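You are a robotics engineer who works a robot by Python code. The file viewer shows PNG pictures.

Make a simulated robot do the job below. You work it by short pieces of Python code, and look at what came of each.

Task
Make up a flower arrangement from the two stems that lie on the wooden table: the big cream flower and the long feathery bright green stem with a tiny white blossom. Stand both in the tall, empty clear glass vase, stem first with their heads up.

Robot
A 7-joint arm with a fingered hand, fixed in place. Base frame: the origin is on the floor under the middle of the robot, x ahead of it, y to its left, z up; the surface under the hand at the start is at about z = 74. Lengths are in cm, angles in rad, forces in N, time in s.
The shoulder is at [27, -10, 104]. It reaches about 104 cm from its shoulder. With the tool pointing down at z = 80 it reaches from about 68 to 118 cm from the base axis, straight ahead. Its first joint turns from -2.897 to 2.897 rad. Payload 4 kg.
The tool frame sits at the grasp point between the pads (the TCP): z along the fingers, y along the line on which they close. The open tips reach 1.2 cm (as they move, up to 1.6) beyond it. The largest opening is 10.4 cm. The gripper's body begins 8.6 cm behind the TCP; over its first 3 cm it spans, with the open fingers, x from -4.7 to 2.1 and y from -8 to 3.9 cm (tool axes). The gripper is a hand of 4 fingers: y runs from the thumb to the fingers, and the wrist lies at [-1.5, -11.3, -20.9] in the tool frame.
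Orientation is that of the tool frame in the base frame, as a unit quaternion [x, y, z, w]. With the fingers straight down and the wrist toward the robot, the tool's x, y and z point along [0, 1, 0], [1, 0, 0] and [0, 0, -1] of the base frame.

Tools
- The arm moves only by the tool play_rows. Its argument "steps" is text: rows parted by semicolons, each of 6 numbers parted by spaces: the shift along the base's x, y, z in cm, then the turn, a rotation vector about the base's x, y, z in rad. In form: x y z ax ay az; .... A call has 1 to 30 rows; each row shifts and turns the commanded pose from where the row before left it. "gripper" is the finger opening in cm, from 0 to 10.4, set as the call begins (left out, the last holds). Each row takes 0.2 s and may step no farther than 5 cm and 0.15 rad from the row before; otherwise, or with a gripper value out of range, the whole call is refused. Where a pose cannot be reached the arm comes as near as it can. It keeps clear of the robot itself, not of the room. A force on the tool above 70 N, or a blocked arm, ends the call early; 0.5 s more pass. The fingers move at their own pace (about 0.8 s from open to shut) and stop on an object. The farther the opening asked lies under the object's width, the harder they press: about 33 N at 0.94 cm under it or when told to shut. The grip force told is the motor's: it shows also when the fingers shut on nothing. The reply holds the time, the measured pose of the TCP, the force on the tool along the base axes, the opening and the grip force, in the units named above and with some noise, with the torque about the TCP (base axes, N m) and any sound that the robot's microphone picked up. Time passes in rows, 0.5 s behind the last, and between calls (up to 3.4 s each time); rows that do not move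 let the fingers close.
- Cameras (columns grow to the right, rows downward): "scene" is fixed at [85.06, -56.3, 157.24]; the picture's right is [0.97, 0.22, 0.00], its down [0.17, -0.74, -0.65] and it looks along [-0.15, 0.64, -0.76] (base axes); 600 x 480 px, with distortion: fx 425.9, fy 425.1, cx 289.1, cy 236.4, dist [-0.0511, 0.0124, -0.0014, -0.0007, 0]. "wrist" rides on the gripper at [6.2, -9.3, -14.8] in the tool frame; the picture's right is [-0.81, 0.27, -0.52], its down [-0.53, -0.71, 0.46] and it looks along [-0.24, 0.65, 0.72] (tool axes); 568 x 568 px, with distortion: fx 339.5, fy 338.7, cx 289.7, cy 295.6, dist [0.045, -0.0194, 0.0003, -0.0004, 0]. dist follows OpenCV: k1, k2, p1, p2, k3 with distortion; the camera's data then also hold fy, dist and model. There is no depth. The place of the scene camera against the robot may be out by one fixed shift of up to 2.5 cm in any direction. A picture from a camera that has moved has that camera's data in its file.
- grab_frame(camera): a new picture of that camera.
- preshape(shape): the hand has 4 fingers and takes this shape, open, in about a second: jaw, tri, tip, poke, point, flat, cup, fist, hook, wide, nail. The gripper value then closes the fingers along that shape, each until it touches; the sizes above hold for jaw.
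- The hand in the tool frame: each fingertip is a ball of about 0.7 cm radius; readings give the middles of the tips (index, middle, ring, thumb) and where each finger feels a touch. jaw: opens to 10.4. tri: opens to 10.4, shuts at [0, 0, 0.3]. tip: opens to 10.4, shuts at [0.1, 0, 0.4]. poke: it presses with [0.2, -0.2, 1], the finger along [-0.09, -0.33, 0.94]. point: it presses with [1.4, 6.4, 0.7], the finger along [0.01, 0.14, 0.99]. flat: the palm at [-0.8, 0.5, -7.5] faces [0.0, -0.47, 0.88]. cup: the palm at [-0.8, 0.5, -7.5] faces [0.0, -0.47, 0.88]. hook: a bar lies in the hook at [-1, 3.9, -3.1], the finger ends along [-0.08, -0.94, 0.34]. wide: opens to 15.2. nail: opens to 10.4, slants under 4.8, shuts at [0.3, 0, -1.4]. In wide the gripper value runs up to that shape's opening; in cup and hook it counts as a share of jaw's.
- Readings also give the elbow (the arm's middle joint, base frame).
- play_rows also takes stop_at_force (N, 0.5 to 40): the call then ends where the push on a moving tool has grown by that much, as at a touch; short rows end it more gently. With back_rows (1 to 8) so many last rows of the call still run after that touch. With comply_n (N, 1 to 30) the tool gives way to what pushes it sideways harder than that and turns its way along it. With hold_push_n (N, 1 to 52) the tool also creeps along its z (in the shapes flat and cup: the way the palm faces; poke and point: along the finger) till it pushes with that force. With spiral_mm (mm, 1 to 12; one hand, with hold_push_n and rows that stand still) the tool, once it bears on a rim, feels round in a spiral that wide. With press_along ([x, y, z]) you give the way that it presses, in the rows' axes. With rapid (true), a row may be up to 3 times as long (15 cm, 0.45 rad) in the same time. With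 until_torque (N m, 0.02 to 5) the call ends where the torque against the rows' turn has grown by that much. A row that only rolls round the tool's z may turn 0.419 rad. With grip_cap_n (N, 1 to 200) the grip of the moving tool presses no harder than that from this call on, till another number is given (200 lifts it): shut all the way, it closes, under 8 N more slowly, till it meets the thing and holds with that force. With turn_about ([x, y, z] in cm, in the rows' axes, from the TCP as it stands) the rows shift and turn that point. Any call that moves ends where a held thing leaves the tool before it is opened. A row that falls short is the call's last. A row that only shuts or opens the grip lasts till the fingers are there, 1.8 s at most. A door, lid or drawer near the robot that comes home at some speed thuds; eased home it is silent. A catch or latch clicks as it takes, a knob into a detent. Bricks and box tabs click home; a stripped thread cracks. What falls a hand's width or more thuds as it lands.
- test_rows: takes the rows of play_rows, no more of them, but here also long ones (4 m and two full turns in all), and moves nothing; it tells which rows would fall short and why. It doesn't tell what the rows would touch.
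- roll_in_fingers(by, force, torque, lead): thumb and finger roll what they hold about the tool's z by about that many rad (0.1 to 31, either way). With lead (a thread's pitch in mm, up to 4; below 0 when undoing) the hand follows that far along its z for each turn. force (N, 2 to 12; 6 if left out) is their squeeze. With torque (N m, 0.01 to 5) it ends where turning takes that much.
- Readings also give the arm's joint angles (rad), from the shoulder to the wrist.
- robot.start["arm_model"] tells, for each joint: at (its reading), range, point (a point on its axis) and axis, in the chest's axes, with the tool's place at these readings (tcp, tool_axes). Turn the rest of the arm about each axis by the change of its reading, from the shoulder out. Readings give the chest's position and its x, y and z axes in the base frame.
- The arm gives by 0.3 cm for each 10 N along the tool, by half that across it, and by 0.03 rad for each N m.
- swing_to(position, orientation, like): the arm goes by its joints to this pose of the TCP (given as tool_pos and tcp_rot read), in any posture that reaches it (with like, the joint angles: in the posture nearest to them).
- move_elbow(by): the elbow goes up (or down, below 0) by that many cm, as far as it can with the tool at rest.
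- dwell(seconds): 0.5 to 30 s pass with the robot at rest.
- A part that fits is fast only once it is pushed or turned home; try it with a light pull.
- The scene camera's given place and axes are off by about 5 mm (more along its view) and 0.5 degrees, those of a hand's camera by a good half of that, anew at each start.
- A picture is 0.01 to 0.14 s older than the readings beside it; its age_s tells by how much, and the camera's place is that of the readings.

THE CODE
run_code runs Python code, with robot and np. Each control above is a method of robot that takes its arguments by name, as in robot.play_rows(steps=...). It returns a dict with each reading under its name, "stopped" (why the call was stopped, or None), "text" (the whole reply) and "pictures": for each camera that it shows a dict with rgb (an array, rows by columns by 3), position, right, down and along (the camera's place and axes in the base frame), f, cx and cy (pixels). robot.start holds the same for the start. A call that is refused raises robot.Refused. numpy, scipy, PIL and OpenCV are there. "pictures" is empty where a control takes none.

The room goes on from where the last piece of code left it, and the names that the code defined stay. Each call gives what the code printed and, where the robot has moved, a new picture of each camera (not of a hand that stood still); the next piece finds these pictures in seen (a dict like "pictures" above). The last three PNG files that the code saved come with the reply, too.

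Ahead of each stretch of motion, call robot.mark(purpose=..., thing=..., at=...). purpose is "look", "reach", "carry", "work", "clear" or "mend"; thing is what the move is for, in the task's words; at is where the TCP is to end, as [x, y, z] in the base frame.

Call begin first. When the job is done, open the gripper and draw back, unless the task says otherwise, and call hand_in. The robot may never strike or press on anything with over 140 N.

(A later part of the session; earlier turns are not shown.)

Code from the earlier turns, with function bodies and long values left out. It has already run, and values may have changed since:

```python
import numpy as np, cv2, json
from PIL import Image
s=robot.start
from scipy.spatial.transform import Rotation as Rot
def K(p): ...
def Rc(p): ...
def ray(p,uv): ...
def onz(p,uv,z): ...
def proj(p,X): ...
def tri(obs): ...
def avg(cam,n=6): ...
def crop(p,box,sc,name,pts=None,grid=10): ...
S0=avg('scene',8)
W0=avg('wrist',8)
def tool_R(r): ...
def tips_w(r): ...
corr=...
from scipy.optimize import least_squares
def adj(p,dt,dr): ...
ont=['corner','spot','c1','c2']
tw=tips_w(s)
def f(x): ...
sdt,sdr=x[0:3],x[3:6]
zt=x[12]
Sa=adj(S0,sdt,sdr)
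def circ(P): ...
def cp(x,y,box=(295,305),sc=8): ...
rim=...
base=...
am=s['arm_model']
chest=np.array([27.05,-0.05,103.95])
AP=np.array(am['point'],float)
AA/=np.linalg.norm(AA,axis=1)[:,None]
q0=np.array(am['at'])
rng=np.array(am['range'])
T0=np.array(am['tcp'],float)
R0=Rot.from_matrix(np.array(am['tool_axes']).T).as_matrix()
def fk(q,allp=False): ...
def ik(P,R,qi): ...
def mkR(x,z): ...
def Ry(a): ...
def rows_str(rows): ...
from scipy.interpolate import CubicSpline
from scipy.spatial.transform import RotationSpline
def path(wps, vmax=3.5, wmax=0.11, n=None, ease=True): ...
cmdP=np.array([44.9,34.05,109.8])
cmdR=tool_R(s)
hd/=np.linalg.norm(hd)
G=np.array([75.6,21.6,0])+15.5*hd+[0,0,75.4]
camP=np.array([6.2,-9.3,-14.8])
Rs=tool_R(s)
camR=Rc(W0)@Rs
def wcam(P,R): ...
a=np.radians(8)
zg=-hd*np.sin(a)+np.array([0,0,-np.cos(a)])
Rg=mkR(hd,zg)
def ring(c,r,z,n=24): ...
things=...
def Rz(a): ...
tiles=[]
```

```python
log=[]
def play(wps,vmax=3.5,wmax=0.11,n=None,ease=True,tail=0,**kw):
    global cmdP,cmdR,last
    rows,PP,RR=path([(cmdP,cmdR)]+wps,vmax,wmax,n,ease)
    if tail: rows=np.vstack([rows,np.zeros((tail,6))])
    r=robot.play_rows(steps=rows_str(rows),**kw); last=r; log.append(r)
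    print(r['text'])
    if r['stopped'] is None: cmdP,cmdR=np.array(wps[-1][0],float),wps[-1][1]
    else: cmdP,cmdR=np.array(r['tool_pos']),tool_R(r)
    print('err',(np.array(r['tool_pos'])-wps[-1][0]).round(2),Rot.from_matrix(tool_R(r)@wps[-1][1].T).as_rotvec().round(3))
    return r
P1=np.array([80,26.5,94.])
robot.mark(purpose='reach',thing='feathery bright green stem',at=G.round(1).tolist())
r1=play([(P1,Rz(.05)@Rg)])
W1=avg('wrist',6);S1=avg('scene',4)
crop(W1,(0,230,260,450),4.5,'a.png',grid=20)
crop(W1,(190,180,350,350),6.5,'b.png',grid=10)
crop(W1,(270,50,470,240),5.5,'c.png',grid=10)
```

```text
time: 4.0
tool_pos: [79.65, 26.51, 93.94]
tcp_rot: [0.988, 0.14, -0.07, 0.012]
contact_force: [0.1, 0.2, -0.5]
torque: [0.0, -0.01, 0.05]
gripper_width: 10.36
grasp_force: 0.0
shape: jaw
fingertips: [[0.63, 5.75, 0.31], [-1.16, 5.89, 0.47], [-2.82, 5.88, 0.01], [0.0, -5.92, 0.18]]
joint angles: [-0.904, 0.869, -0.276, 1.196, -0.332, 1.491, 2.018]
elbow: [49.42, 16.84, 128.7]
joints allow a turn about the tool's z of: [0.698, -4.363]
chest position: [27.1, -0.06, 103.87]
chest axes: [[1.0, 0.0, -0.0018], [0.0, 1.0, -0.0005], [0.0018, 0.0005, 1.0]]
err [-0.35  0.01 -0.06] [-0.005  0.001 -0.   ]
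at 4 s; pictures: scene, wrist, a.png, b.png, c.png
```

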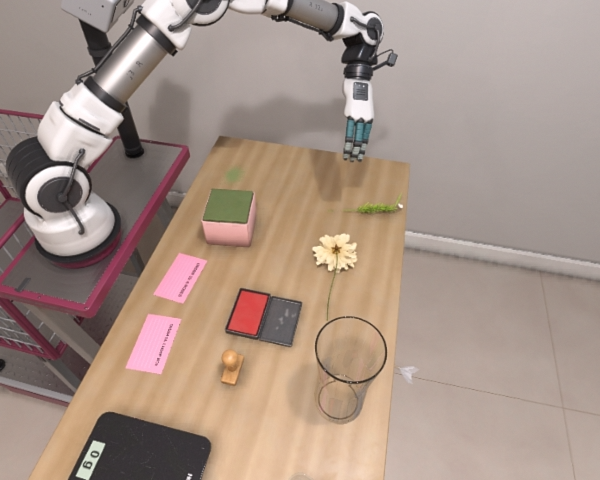

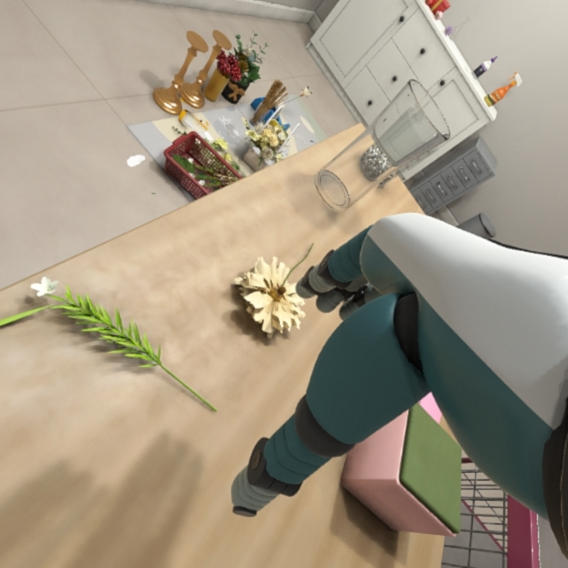

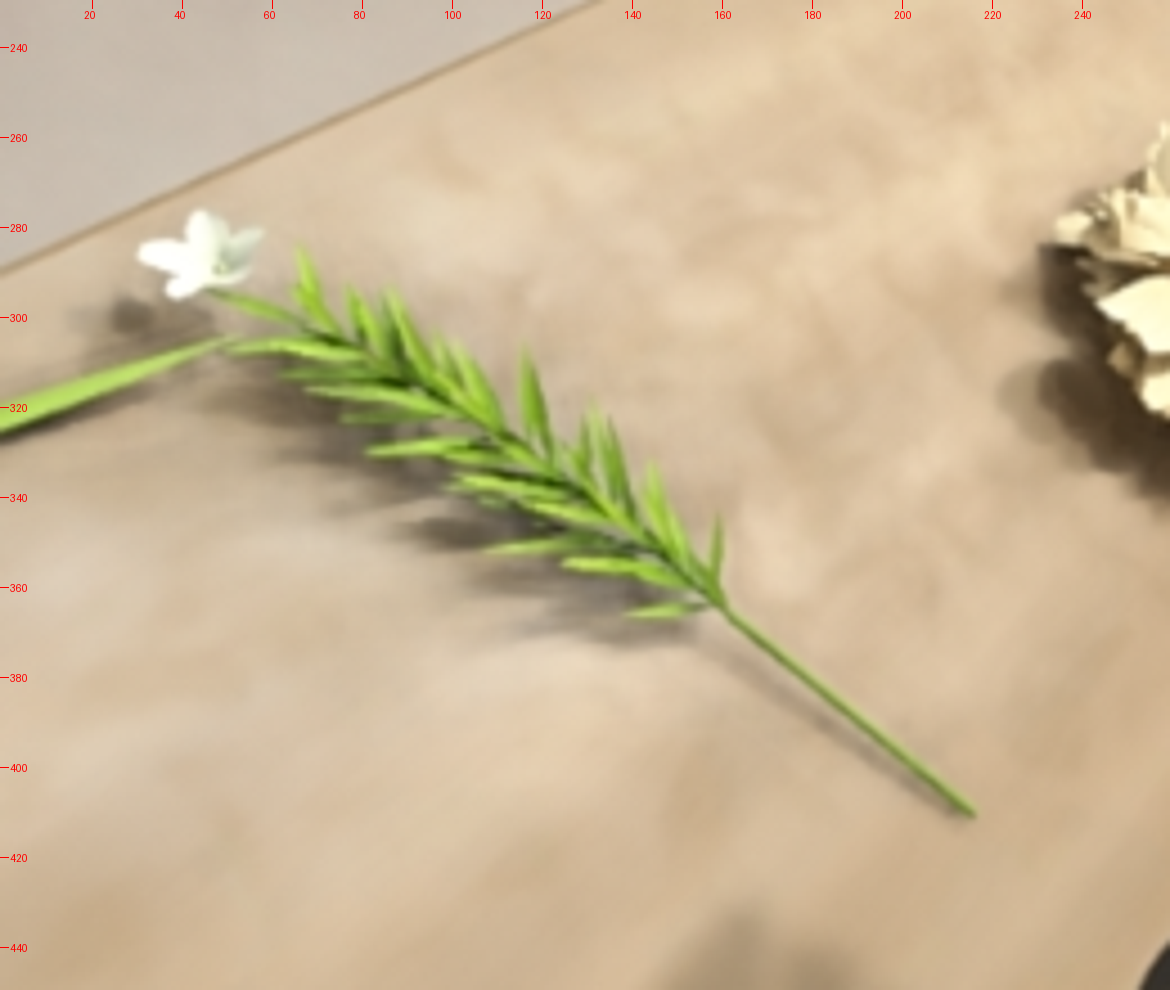

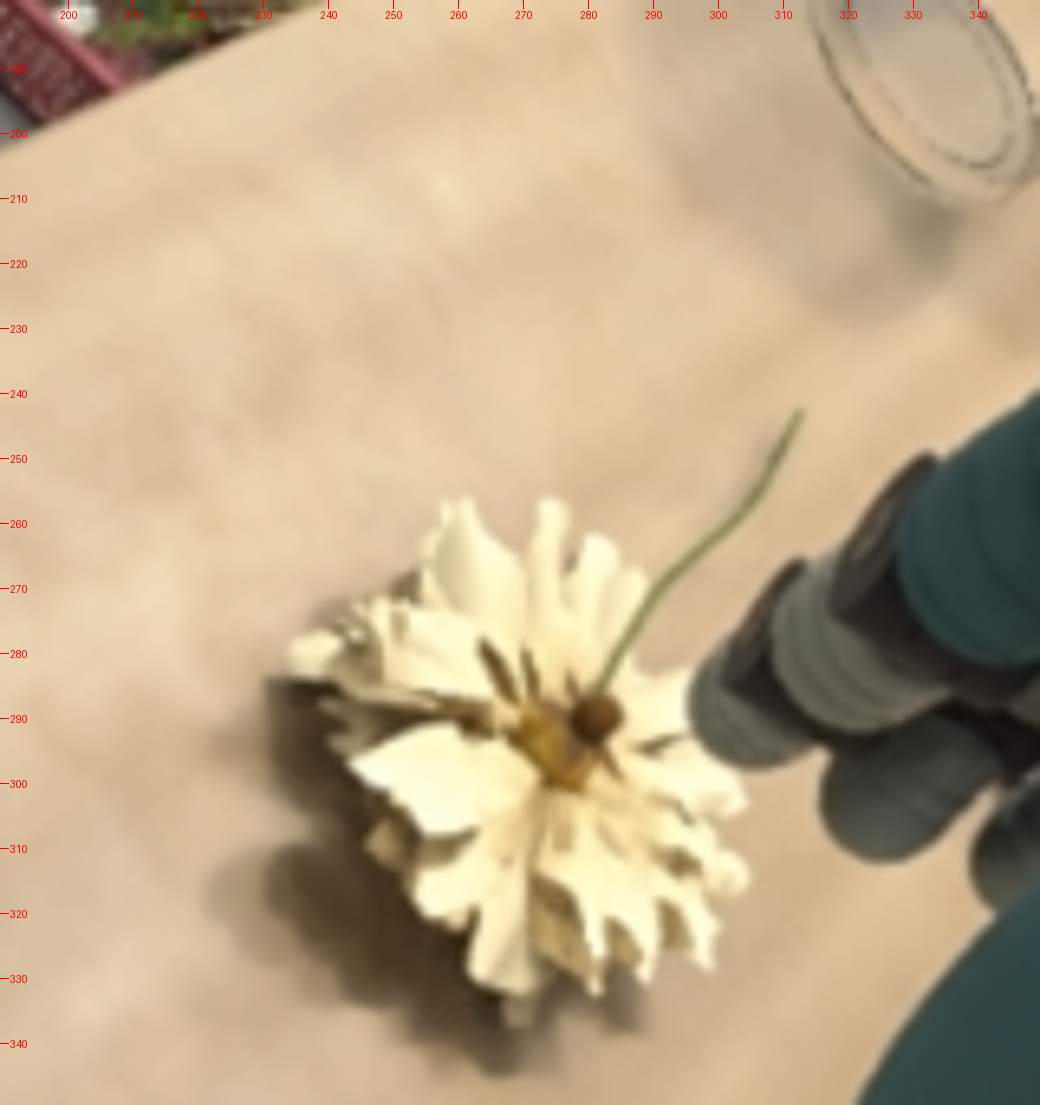

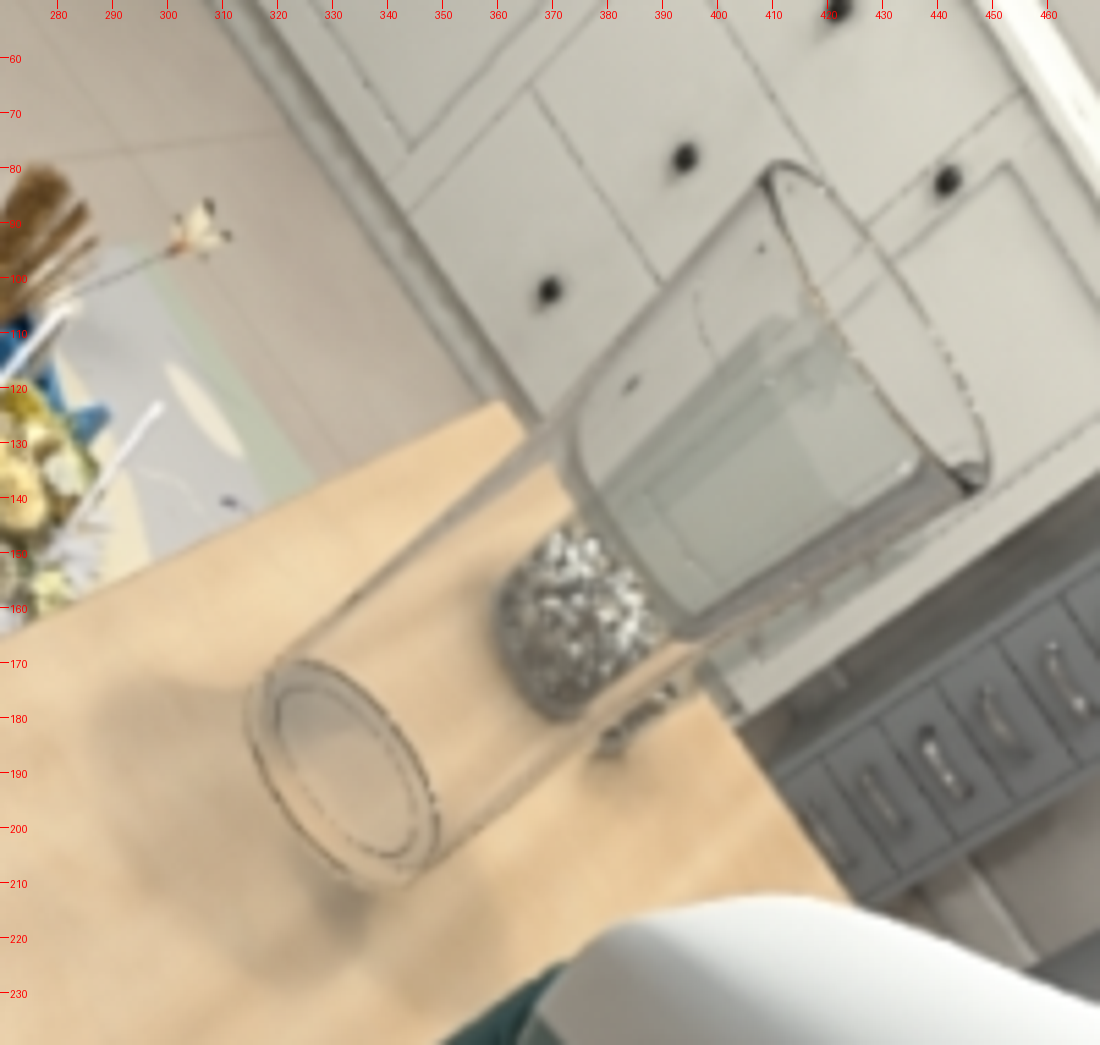

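```python
crop(W1,(330,380,490,550),6,'a.png',grid=10)
crop(S1,(330,120,390,180),12,'b.png',grid=10,pts=proj(Sa,tips_w(r1)))
crop(S0,(190,178,265,255),12,'c.png',grid=10)
print(W1['position'],wcam(np.array(r1['tool_pos']),tool_R(r1))['position'])
for k,a,b in [('gfoot',(327,209.5),(215.7,410.5)),('blos',(400,205.3),(45,286)),('gneedle',(357,209.7),(160,364)),('cfoot',(326.8,319.8),(312.7,242.7)),('knob',(336,248.3),(281,289.7))]:
    print(k,tri([(Sa,a),(W1,b)]))
print(tri([(W0,(290.5,319.2)),(W1,(215.7,410.5))]),tri([(W0,(301,243.4)),(W1,(45,286))]))
```

```text
[ 85.04  37.77 107.76] [ 84.95593652  37.78697335 107.67487932]
gfoot (array([75.41763671, 22.03362538, 74.06568144]), array([0.1, 0.1]))
blos (array([94.14328097, 26.21898332, 75.74047243]), array([0.08, 0.08]))
gneedle (array([83.07607605, 23.2182553 , 74.60195415]), array([0.25, 0.25]))
cfoot (array([ 80.95909083, -10.63945807,  73.90817658]), array([0.16, 0.16]))
knob (array([79.9316518 ,  6.5650531 , 77.55783617]), array([0.16, 0.16]))
(array([75.3052935 , 21.65841545, 74.07789417]), array([0.35, 0.35])) (array([94.13493623, 25.94335549, 75.61283717]), array([0.22, 0.22]))
at 4 s; pictures: a.png, b.png, c.png
```

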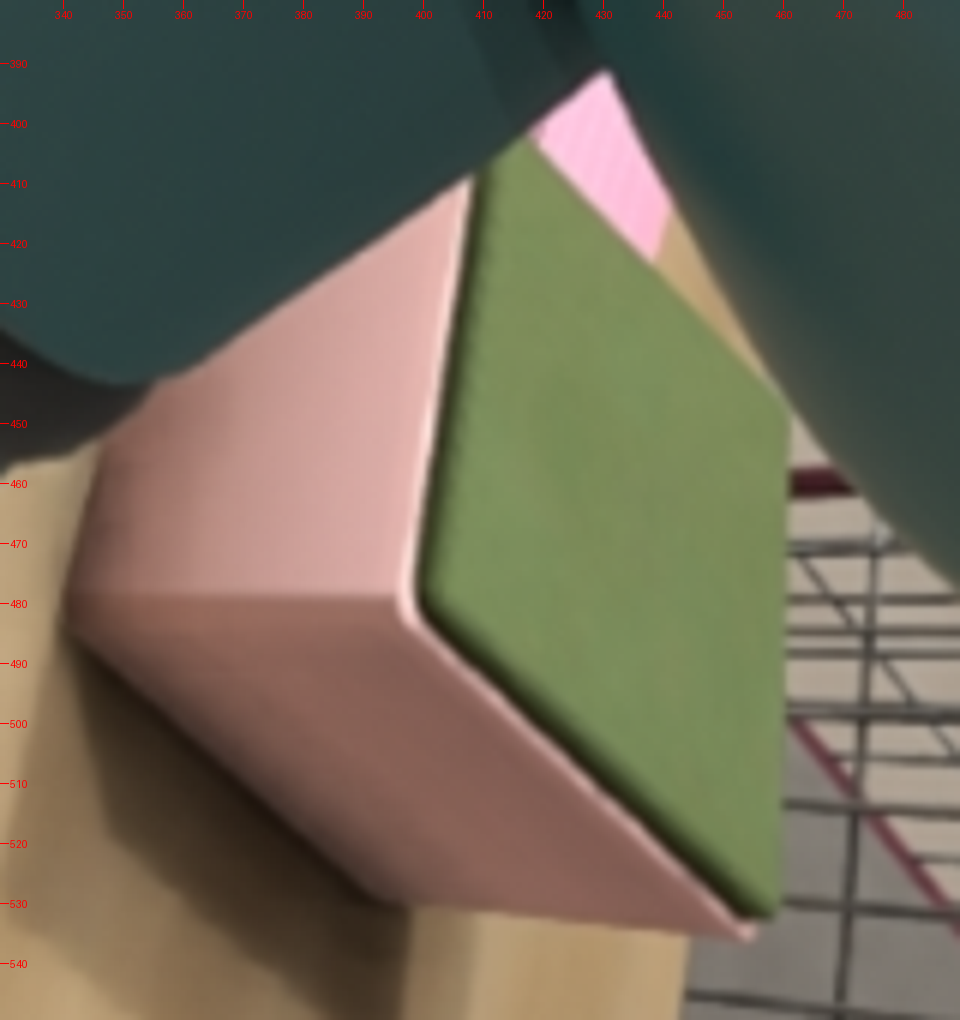

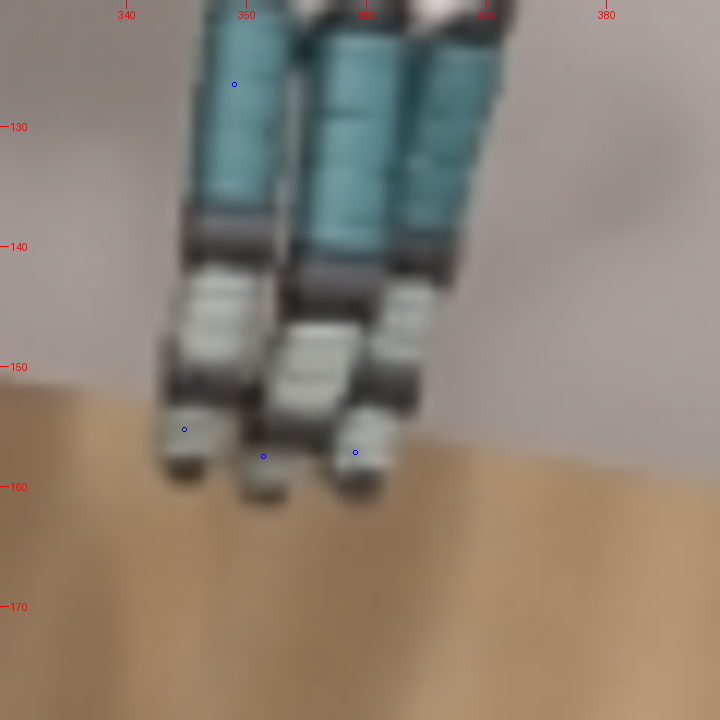

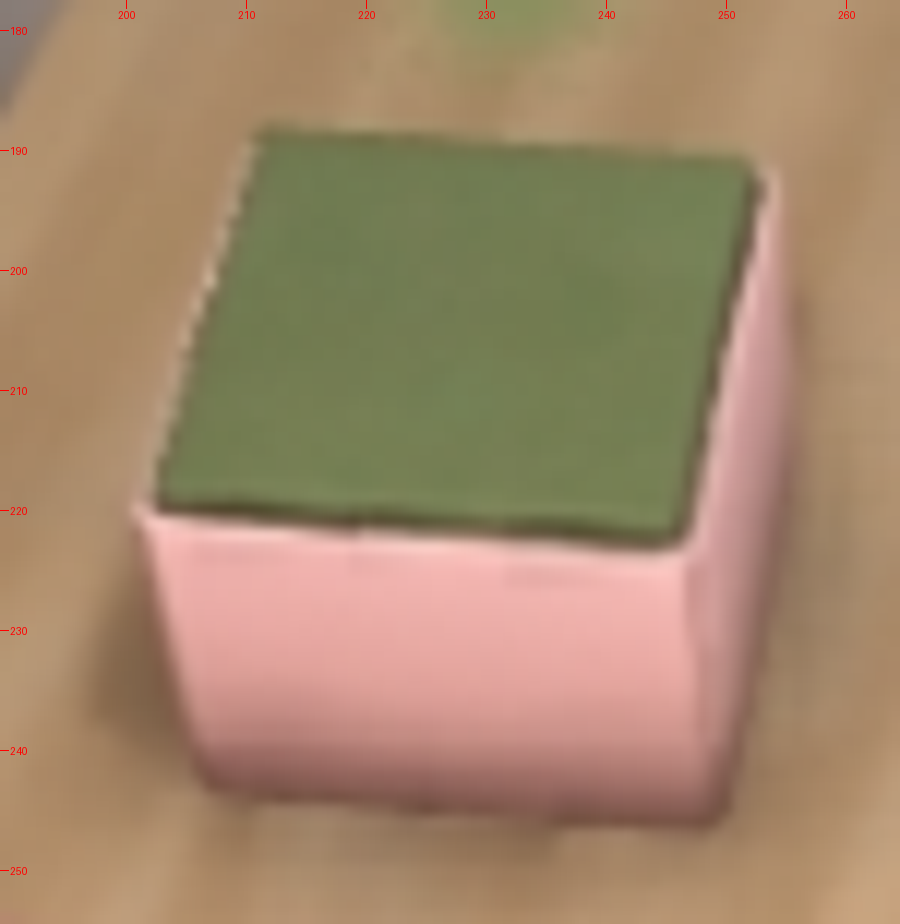

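```python
# joint fit: scene shift, wrist mount error (tool frame), points
def wadj(p,dt,dr):
    Rt=Rc(p).T@camR   # tool->base
    return adj(p,Rt@dt,Rt@dr)
views={'S':S0,'W0':W0,'W1':W1}
obs={k:{'S':a,'W0':b} for k,(a,b) in corr.items()}
obs['end']['W1']=(215.7,410.5);obs['blos']['W1']=(45,286)
obs['f1']['W1']=(459,531);obs['f1']['S']=(211,188.3)
obs['f3']={'S':(252,191),'W1':(402,478.5)}
obs['cfoot']={'S':(326.8,319.8),'W1':(312.7,242.7)};obs['knob']={'S':(336,248.3),'W1':(281,289.7)}
tipobs=[(tw[2],(236.3,53.8),2),(tw[3],(191.3,44.5),2)]+[(P,u,1.2) for P,u in zip(tips_w(r1)[:3],[(359.4,157.6),(351.4,158.2),(344.9,156.2)])]
def bundle():
    global Sa,sdt,sdr,wdt,wdr,zt,PT,VW
    names=list(obs); wn=[v for v in views if v!='S']
    X0=np.array([tri([((Sa if v=='S' else views[v]),u) for v,u in obs[k].items()])[0] for k in names])
    def cams(x):
        c={'S':adj(S0,x[0:3],x[3:6])}
        for i,v in enumerate(wn): c[v]=adj(wadj(views[v],x[6:9],x[9:12]),x[13+6*i:16+6*i],x[16+6*i:19+6*i])
        return c
    m=13+6*len(wn)
    def f(x):
        c=cams(x);zt=x[12];X=x[m:].reshape(-1,3)
        r=[x[0:3]/1.6,x[3:6]/0.007,x[6:9]/0.25,x[9:12]/0.004,[(zt-74)/0.8],(x[13:m].reshape(-1,6)/[.12,.12,.12,.002,.002,.002]).ravel()]
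        for k,P in zip(names,X):
            for v,u in obs[k].items(): r.append((proj(c[v],P)[0]-u)/(1.5 if k[0]=='f' else 0.7))
        r.append([(X[names.index(k),2]-zt)/0.05 for k in ont])
        r.append([(X[names.index(k),2]-zt-0.15)/0.1 for k in ['end','cfoot']])
        z=[X[names.index(k),2] for k in ['r1','r2','r3','r4']]; r.append((np.array(z)-np.mean(z))/0.05)
        for P,u,sg in tipobs: r.append((proj(c['S'],P)[0]-u)/sg)
        return np.concatenate(r)
    o=least_squares(f,np.r_[sdt,sdr,np.zeros(6),74,np.zeros(6*len(wn)),X0.ravel()]);x=o.x
    print(x[:13].round(3),round(o.cost,1))
    sdt,sdr,wdt,wdr,zt=x[0:3],x[3:6],x[6:9],x[9:12],x[12];VW=cams(x);Sa=VW['S'];PT=dict(zip(names,x[m:].reshape(-1,3)))
bundle()
print({k:v.round(2).tolist() for k,v in PT.items()})
Wb=VW['W1']
def c2(x,y): return cp(x,y,(270,50),5.5)
rimW=[c2(*a) for a in [(768,185),(780,162),(815,178),(866,228),(932,338),(975,410),(989,462),(975,490),(950,468),(900,415),(850,355),(800,268)]]
for z in np.arange(20,24.1,.5): print(z,circ([onz(Sa,u,zt+z) for u in rim]),circ([onz(Wb,u,zt+z) for u in rimW]))
baseW=[c2(*a) for a in [(277,715),(290,688),(330,690),(400,752),(424,820),(385,856),(330,820),(290,765)]]
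baseW2=[c2(*a) for a in [(246,715),(265,785),(340,870),(390,888),(438,830),(420,755),(350,678),(290,660)]]
for z in [0,.5,1,1.5]: print(z,circ([onz(Sa,u,zt+z) for u in base]),circ([onz(Wb,u,zt+z) for u in baseW]),circ([onz(Wb,u,zt+z) for u in baseW2]))
# flower stem curve
cS=[(336.2,254),(336.4,259),(335.6,267),(334,275),(332,282),(330,290),(328.2,298),(327.2,306),(326.8,313),(326.8,319.8)]
cW=np.array([cp(*a,(190,180),6.5) for a in [(600,690),(625,640),(660,590),(700,555),(740,520),(765,485),(785,445),(803,410)]])
dense=np.vstack([np.linspace(cW[i],cW[i+1],20) for i in range(len(cW)-1)])
for u in cS:
    zs=np.arange(zt-.5,zt+6,.02);Ps=np.array([onz(Sa,u,z) for z in zs]);d=np.linalg.norm(proj(Wb,Ps)[:,None]-dense[None],axis=2).min(1)
    print(u,Ps[d.argmin()].round(2),d.min().round(2))
print('glitter',onz(Wb,(370,170),zt), 'corner',onz(Wb,(360,122),zt),onz(Wb,(398,174),zt))
```

```text
[-1.381e+00 -5.240e-01 -1.702e+00 -5.000e-03  1.000e-03  4.000e-03
  7.700e-02  1.410e-01 -5.100e-02 -3.000e-03  3.000e-03 -1.000e-03
  7.409e+01] 6.5
{'corner': [95.89, 46.99, 74.07], 'spot': [46.97, 30.17, 74.09], 'r1': [61.18, -8.08, 75.35], 'r2': [67.35, -7.99, 75.36], 'r3': [67.39, -17.93, 75.36], 'r4': [61.13, -17.86, 75.36], 'lid': [74.96, -18.37, 74.65], 'c1': [49.09, -13.49, 74.09], 'c2': [50.19, -17.36, 74.08], 'blos': [94.2, 26.13, 76.16], 'end': [75.62, 21.85, 74.3], 'f1': [47.13, 14.42, 82.99], 'f2': [48.62, 4.1, 82.89], 'f3': [57.3, 15.78, 82.85], 'cfoot': [81.13, -10.58, 74.25], 'knob': [80.08, 6.55, 77.87]}
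20.0 (array([ 86.2 , -25.89]), np.float64(5.52), np.float64(0.04)) (array([ 86.22, -37.55]), np.float64(6.28), np.float64(0.32))
20.5 (array([ 86.18, -26.14]), np.float64(5.48), np.float64(0.04)) (array([ 86.18, -34.81]), np.float64(6.05), np.float64(0.31))
21.0 (array([ 86.16, -26.39]), np.float64(5.43), np.float64(0.04)) (array([ 86.14, -32.07]), np.float64(5.82), np.float64(0.3))
21.5 (array([ 86.14, -26.64]), np.float64(5.39), np.float64(0.04)) (array([ 86.11, -29.33]), np.float64(5.59), np.float64(0.29))
22.0 (array([ 86.12, -26.9 ]), np.float64(5.34), np.float64(0.04)) (array([ 86.07, -26.59]), np.float64(5.36), np.float64(0.28))
22.5 (array([ 86.1 , -27.15]), np.float64(5.3), np.float64(0.04)) (array([ 86.03, -23.84]), np.float64(5.13), np.float64(0.27))
23.0 (array([ 86.08, -27.4 ]), np.float64(5.25), np.float64(0.04)) (array([ 85.99, -21.1 ]), np.float64(4.9), np.float64(0.25))
23.5 (array([ 86.06, -27.65]), np.float64(5.21), np.float64(0.04)) (array([ 85.95, -18.36]), np.float64(4.67), np.float64(0.24))
24.0 (array([ 86.04, -27.9 ]), np.float64(5.16), np.float64(0.04)) (array([ 85.91, -15.62]), np.float64(4.45), np.float64(0.23))
0 (array([ 86.14, -26.92]), np.float64(3.68), np.float64(0.03)) (array([ 85.97, -28.4 ]), np.float64(3.84), np.float64(0.09)) (array([ 86.04, -27.96]), np.float64(5.3), np.float64(0.31))
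0.5 (array([ 86.13, -27.11]), np.float64(3.66), np.float64(0.03)) (array([ 85.96, -27.43]), np.float64(3.78), np.float64(0.08)) (array([ 86.02, -26.98]), np.float64(5.22), np.float64(0.31))
1 (array([ 86.11, -27.29]), np.float64(3.63), np.float64(0.03)) (array([ 85.95, -26.45]), np.float64(3.73), np.float64(0.08)) (array([ 86.01, -26.01]), np.float64(5.14), np.float64(0.3))
1.5 (array([ 86.1 , -27.47]), np.float64(3.61), np.float64(0.03)) (array([ 85.93, -25.47]), np.float64(3.67), np.float64(0.08)) (array([ 86.  , -25.04]), np.float64(5.06), np.float64(0.3))
(336.2, 254) [80.39  5.16 77.51] 0.11
(336.4, 259) [80.66  3.81 77.39] 0.06
(335.6, 267) [80.86  1.25 77.73] 0.02
(334, 275) [80.87 -1.3  78.11] 0.06
(332, 282) [80.71 -2.56 77.11] 0.09
(330, 290) [80.59 -4.06 76.07] 0.06
(328.2, 298) [80.52 -5.68 75.25] 0.04
(327.2, 306) [80.64 -7.44 74.73] 0.02
(326.8, 313) [80.84 -9.01 74.43] 0.03
(326.8, 319.8) [ 81.13 -10.6   74.31] 0.1
glitter [ 84.16557891 -49.86607469  74.08961545] corner [ 95.8459798  -63.7032709   74.08961545] [ 78.15301962 -64.66258796  74.08961545]
at 4 s; pictures: none, as the robot has not moved
```

```python
VC=np.array([86.1,-27.0]);RIMZ=96.1
gF=PT['end'];gB=PT['blos']
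axW=np.array([cp(*a,(0,230),4.5) for a in [(972,815),(850,712),(722,605),(640,535),(560,470),(480,420),(400,372),(330,334),(270,312),(215,291)]])
for u in axW:
    out=[]
    for v in (209,210):
        zs=np.arange(zt-.5,zt+4,.02);Ps=np.array([onz(Wb,u,z) for z in zs]);uv=proj(Sa,Ps);i=np.abs(uv[:,1]-v).argmin()
        out.append((Ps[i].round(2).tolist(),uv[i,0].round(0)))
    print(u.round(0),out)
crop(S0,(320,190,410,225),13,'a.png',grid=5)
crop(W1,(20,265,180,380),7,'b.png',grid=10,pts=axW)
```

```text
[216. 411.] [([75.7, 22.01, 74.53], np.float64(328.0)), ([75.62, 21.88, 74.25], np.float64(327.0))]
[188. 388.] [([79.45, 22.6, 74.81], np.float64(342.0)), ([79.4, 22.48, 74.55], np.float64(342.0))]
[160. 364.] [([83.11, 23.18, 75.09], np.float64(356.0)), ([83.09, 23.07, 74.83], np.float64(356.0))]
[142. 348.] [([85.35, 23.51, 75.27], np.float64(365.0)), ([85.35, 23.4, 75.01], np.float64(365.0))]
[124. 334.] [([87.38, 23.85, 75.41], np.float64(373.0)), ([87.4, 23.74, 75.15], np.float64(373.0))]
[106. 323.] [([89.11, 24.3, 75.37], np.float64(380.0)), ([89.14, 24.19, 75.11], np.float64(380.0))]
[ 88. 312.] [([90.75, 24.74, 75.29], np.float64(386.0)), ([90.79, 24.64, 75.03], np.float64(386.0))]
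[ 73. 304.] [([92.07, 25.15, 75.19], np.float64(391.0)), ([92.13, 25.05, 74.93], np.float64(391.0))]
[ 60. 299.] [([93.03, 25.59, 74.99], np.float64(395.0)), ([93.1, 25.48, 74.71], np.float64(395.0))]
[ 47. 294.] [([93.9, 25.97, 74.81], np.float64(398.0)), ([93.97, 25.87, 74.53], np.float64(398.0))]
at 4 s; pictures: a.png, b.png
```

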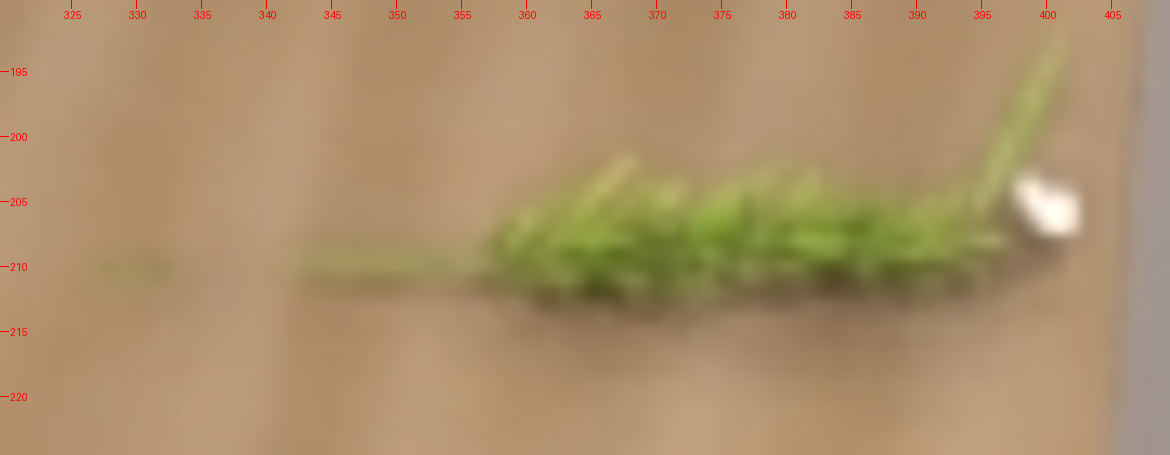

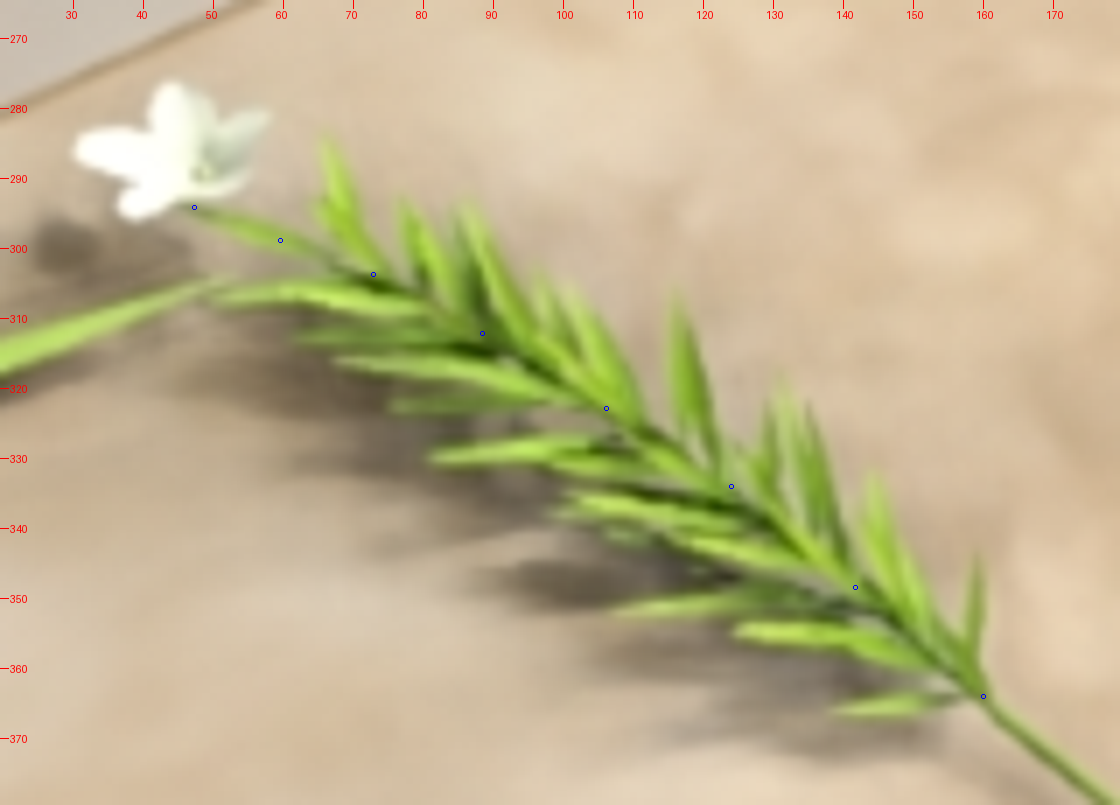

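```python
az=np.radians(16);hd=np.array([np.cos(az),np.sin(az),0]);a=np.radians(8)
zg=-hd*np.sin(a)+np.array([0,0,-np.cos(a)]); Rg=mkR(hd,zg)
G=np.array([90.9,24.85,75.7])
robot.mark(purpose='reach',thing='feathery bright green stem',at=G.round(1).tolist())
r=robot.preshape(shape='tri');print(r['fingertips'],r['gripper_width'])
pre=G+[0,0,4.5]
r2=play([(G+[-1.5,0.3,9],Rg),(pre,Rg)],vmax=3,gripper=5.0)
W2=avg('wrist',6);S2=avg('scene',4)
W2a=wadj(W2,wdt,wdr)
print(tips_w(r2).round(2))
crop(W2,(120,280,420,520),3.6,'a.png',grid=20,pts=np.vstack([proj(W2a,[gF,gB,[90.7,24.8,75.5]]),proj(W2a,tips_w(r2))]))
crop(S2,(320,130,430,230),9,'b.png',grid=10,pts=proj(Sa,tips_w(r2)))
```

```text
[[0.86, 5.89, 0.23], [-0.9, 5.88, 0.35], [-2.52, -0.81, -5.1], [0.0, -5.92, 0.18]] 10.2
time: 7.2
tool_pos: [90.78, 24.93, 80.42]
tcp_rot: [0.987, 0.14, -0.072, 0.012]
contact_force: [-0.2, -0.3, -0.5]
torque: [0.01, 0.03, 0.02]
gripper_width: 4.98
grasp_force: 0.0
shape: tri
fingertips: [[0.88, 3.18, 0.41], [-0.93, 3.19, 0.27], [-2.42, -0.71, -5.48], [-0.03, -3.34, 0.28]]
joint angles: [-0.738, 1.257, -0.274, 0.764, -0.309, 1.482, 1.929]
elbow: [58.38, 17.07, 113.35]
joints allow a turn about the tool's z of: [0.175, -3.491]
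chest position: [27.23, 0.13, 103.98]
chest axes: [[1.0, 0.0, -0.002], [0.0, 1.0, -0.0005], [0.002, 0.0005, 1.0]]
err [-0.12  0.08  0.22] [-0.005  0.005  0.003]
[[92.44 22.1  79.9 ]
 [90.75 21.6  80.3 ]
 [89.04 25.19 86.19]
 [89.78 28.12 80.14]]
at 7 s; pictures: scene, wrist, a.png, b.png
```

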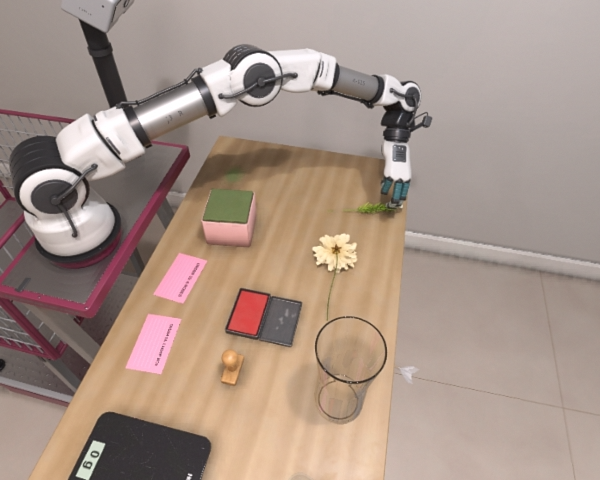

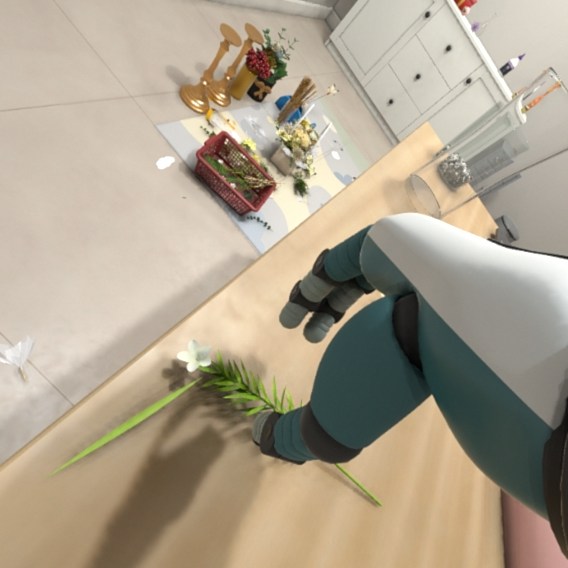

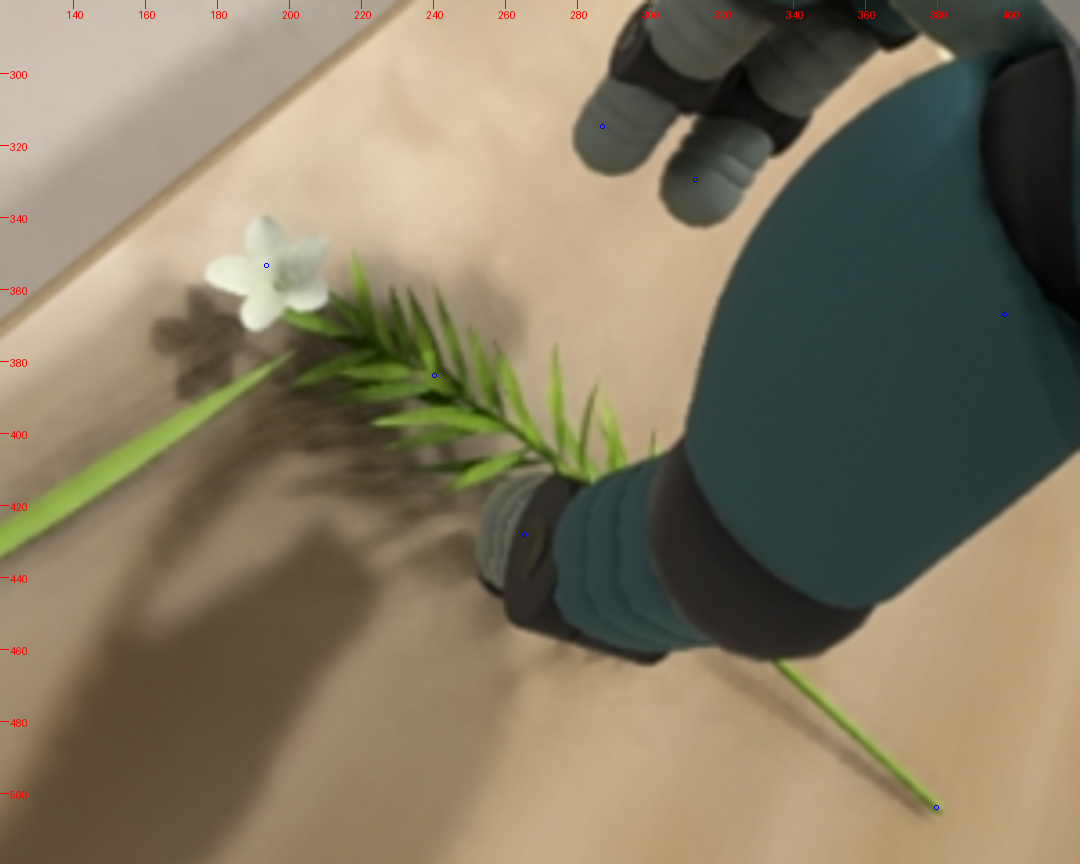

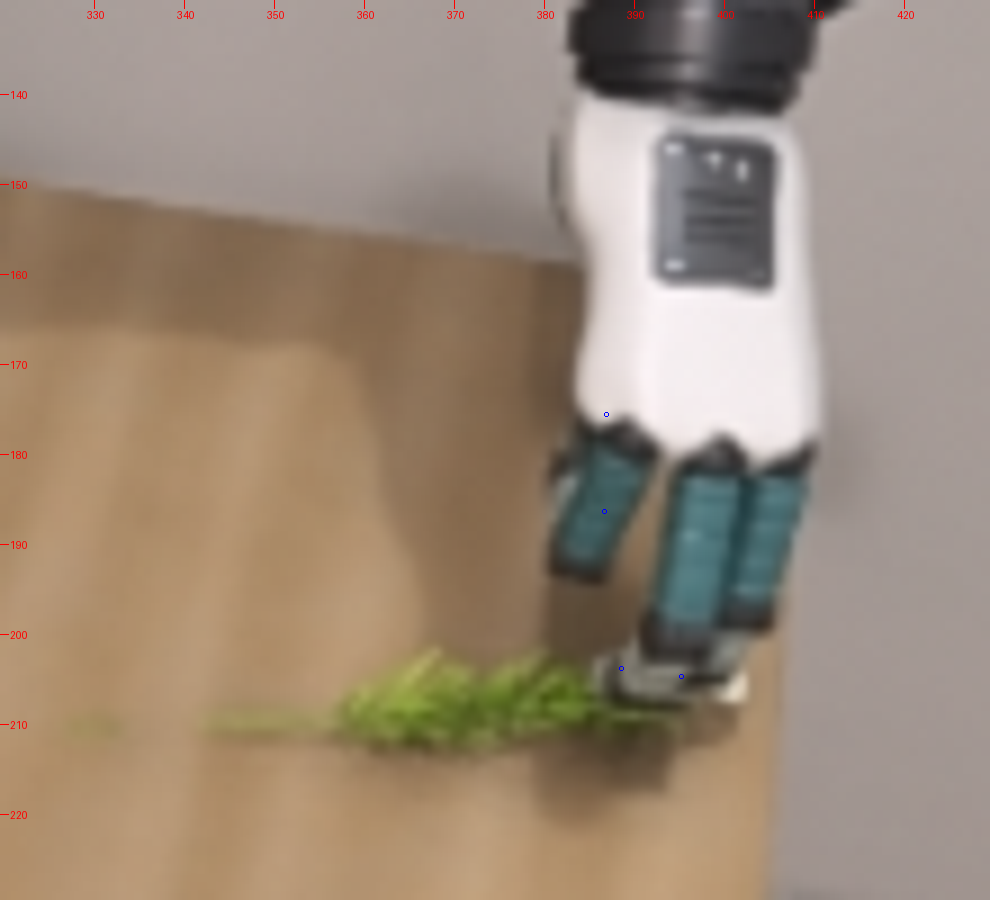

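```python
print('tcp by camera',W2['position']-tool_R(r2)@camP)
G=np.array([90.9,24.85,75.6])
r3=play([(G,Rg)],n=5)
print(tips_w(r3).round(2))
if r3['stopped'] is None and abs(r3['contact_force'][2])<3:
    r4=robot.play_rows(steps='0 0 0 0 0 0',gripper=0,grip_cap_n=5);print(r4['text']);print(tips_w(r4).round(2))
W3=avg('wrist',4);S3=avg('scene',4)
crop(W3,(160,280,460,540),3.6,'a.png',grid=20)
crop(S3,(320,150,430,240),9,'b.png',grid=10)
```

```text
tcp by camera [90.7205326  24.72377604 80.27353226]
time: 8.7
tool_pos: [90.8, 24.88, 75.69]
tcp_rot: [0.988, 0.14, -0.071, 0.013]
contact_force: [-0.1, 0.2, 0.6]
torque: [0.0, 0.01, 0.03]
gripper_width: 4.98
grasp_force: 0.2
shape: tri
fingertips: [[0.88, 3.18, 0.41], [-0.93, 3.19, 0.27], [-2.42, -0.71, -5.48], [-0.03, -3.34, 0.28]]
joint angles: [-0.733, 1.332, -0.272, 0.731, -0.3, 1.447, 1.953]
elbow: [59.0, 17.45, 110.33]
joints allow a turn about the tool's z of: [0.175, -3.491]
chest position: [27.23, 0.13, 103.98]
chest axes: [[1.0, 0.0, -0.002], [0.0, 1.0, -0.0005], [0.002, 0.0005, 1.0]]
err [-0.1   0.03  0.09] [-0.007  0.003  0.003]
[[92.47 22.05 75.18]
 [90.77 21.55 75.58]
 [89.05 25.15 81.46]
 [89.8  28.07 75.4 ]]
time: 10.4
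tool_pos: [90.79, 24.87, 75.68]
tcp_rot: [0.988, 0.14, -0.071, 0.013]
contact_force: [-0.2, 0.0, 0.3]
mean force: [0.09, 0.22, 0.05]
torque: [0.02, -0.01, -0.02]
gripper_width: 2.05
grasp_force: 0.2
shape: tri
fingertips: [[0.91, 1.07, 0.39], [-0.91, 1.29, 0.39], [-2.42, -0.71, -5.48], [0.02, -2.31, 0.31]]
joint angles: [-0.733, 1.332, -0.272, 0.731, -0.3, 1.447, 1.953]
elbow: [59.0, 17.45, 110.33]
joints allow a turn about the tool's z of: [0.175, -3.491]
chest position: [27.23, 0.13, 103.98]
chest axes: [[1.0, 0.0, -0.002], [0.0, 1.0, -0.0005], [0.002, 0.0005, 1.0]]
[[91.9  24.07 75.17]
 [90.23 23.36 75.43]
 [89.04 25.14 81.45]
 [90.12 27.08 75.36]]
at 10 s; pictures: scene, wrist, a.png, b.png
```

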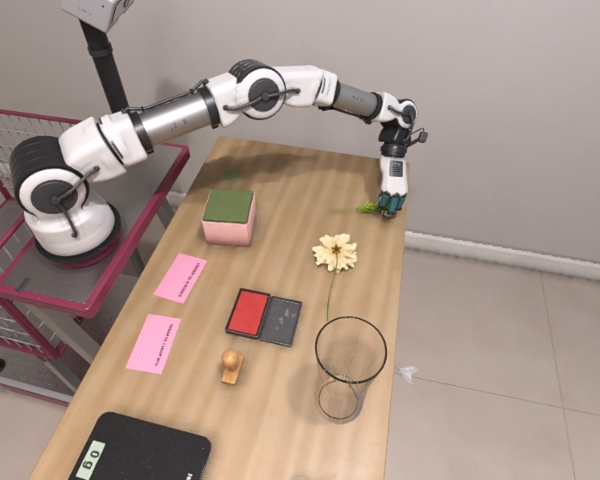

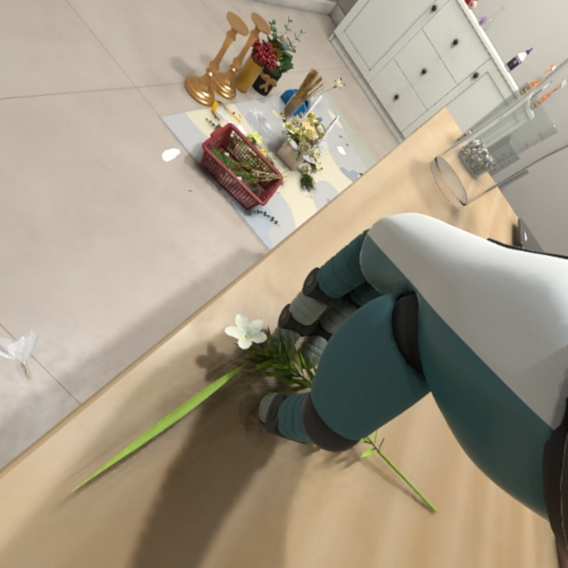

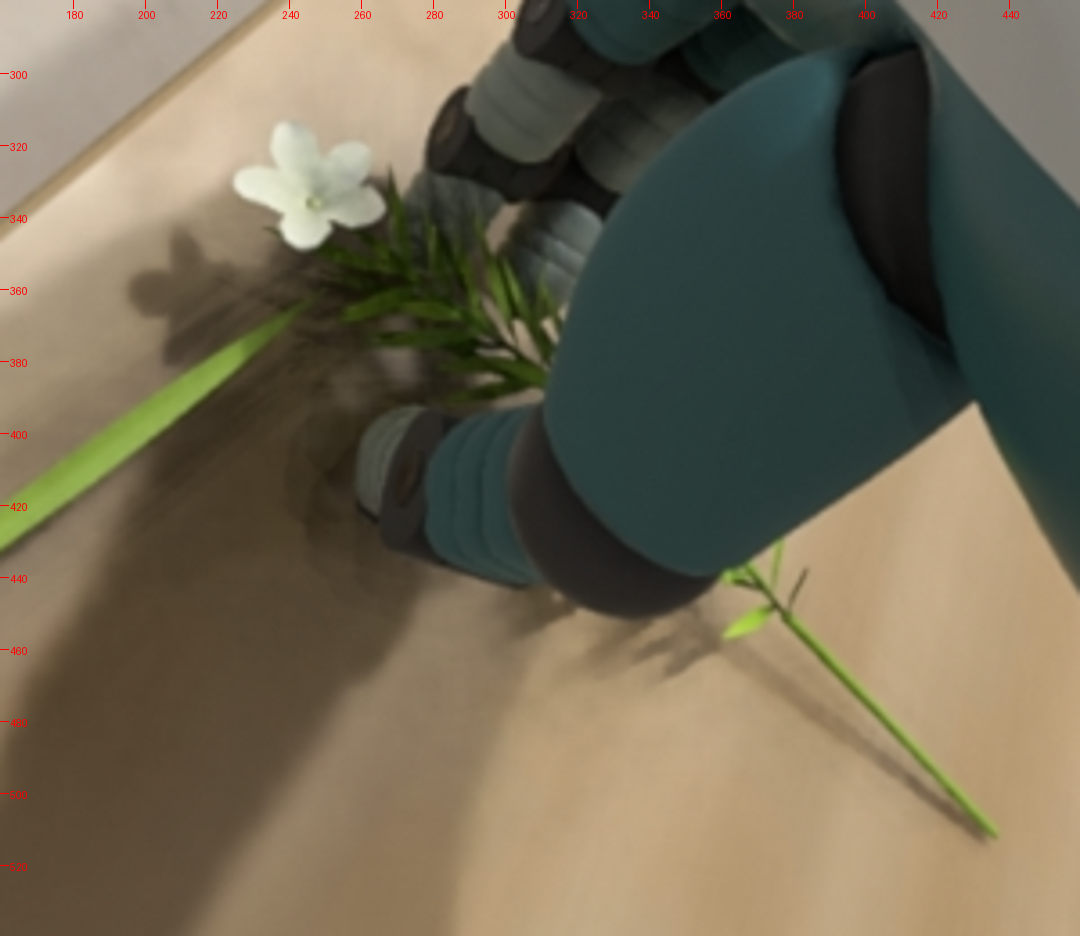

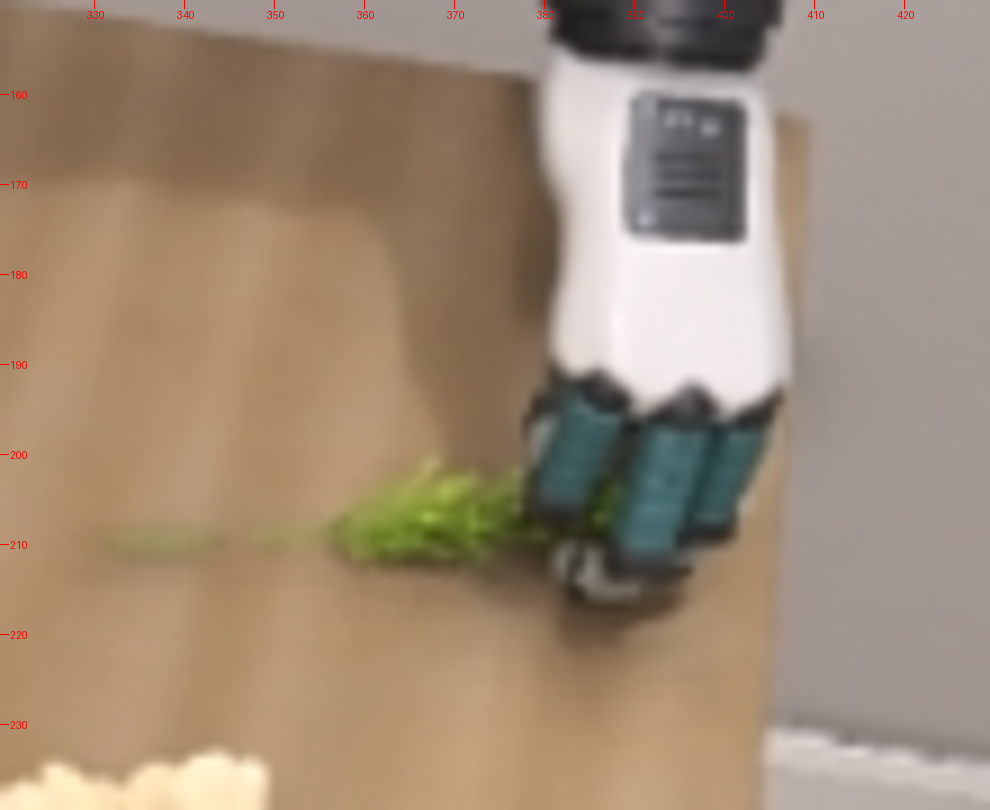

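```python
r=robot.grab_frame(camera='wrist');print(r['text']);print({k:v for k,v in r.items() if k not in('pictures','text')})
W3=avg('wrist',4)
im=W3['rgb'].astype(float)/255;W3b=dict(W3);W3b['rgb']=(im**0.55*255).astype(np.uint8)
crop(W3b,(210,290,350,450),7,'a.png',grid=10)
```

```text
taken
{'stopped': None, 'taken': ''}
at 10 s; pictures: a.png
```

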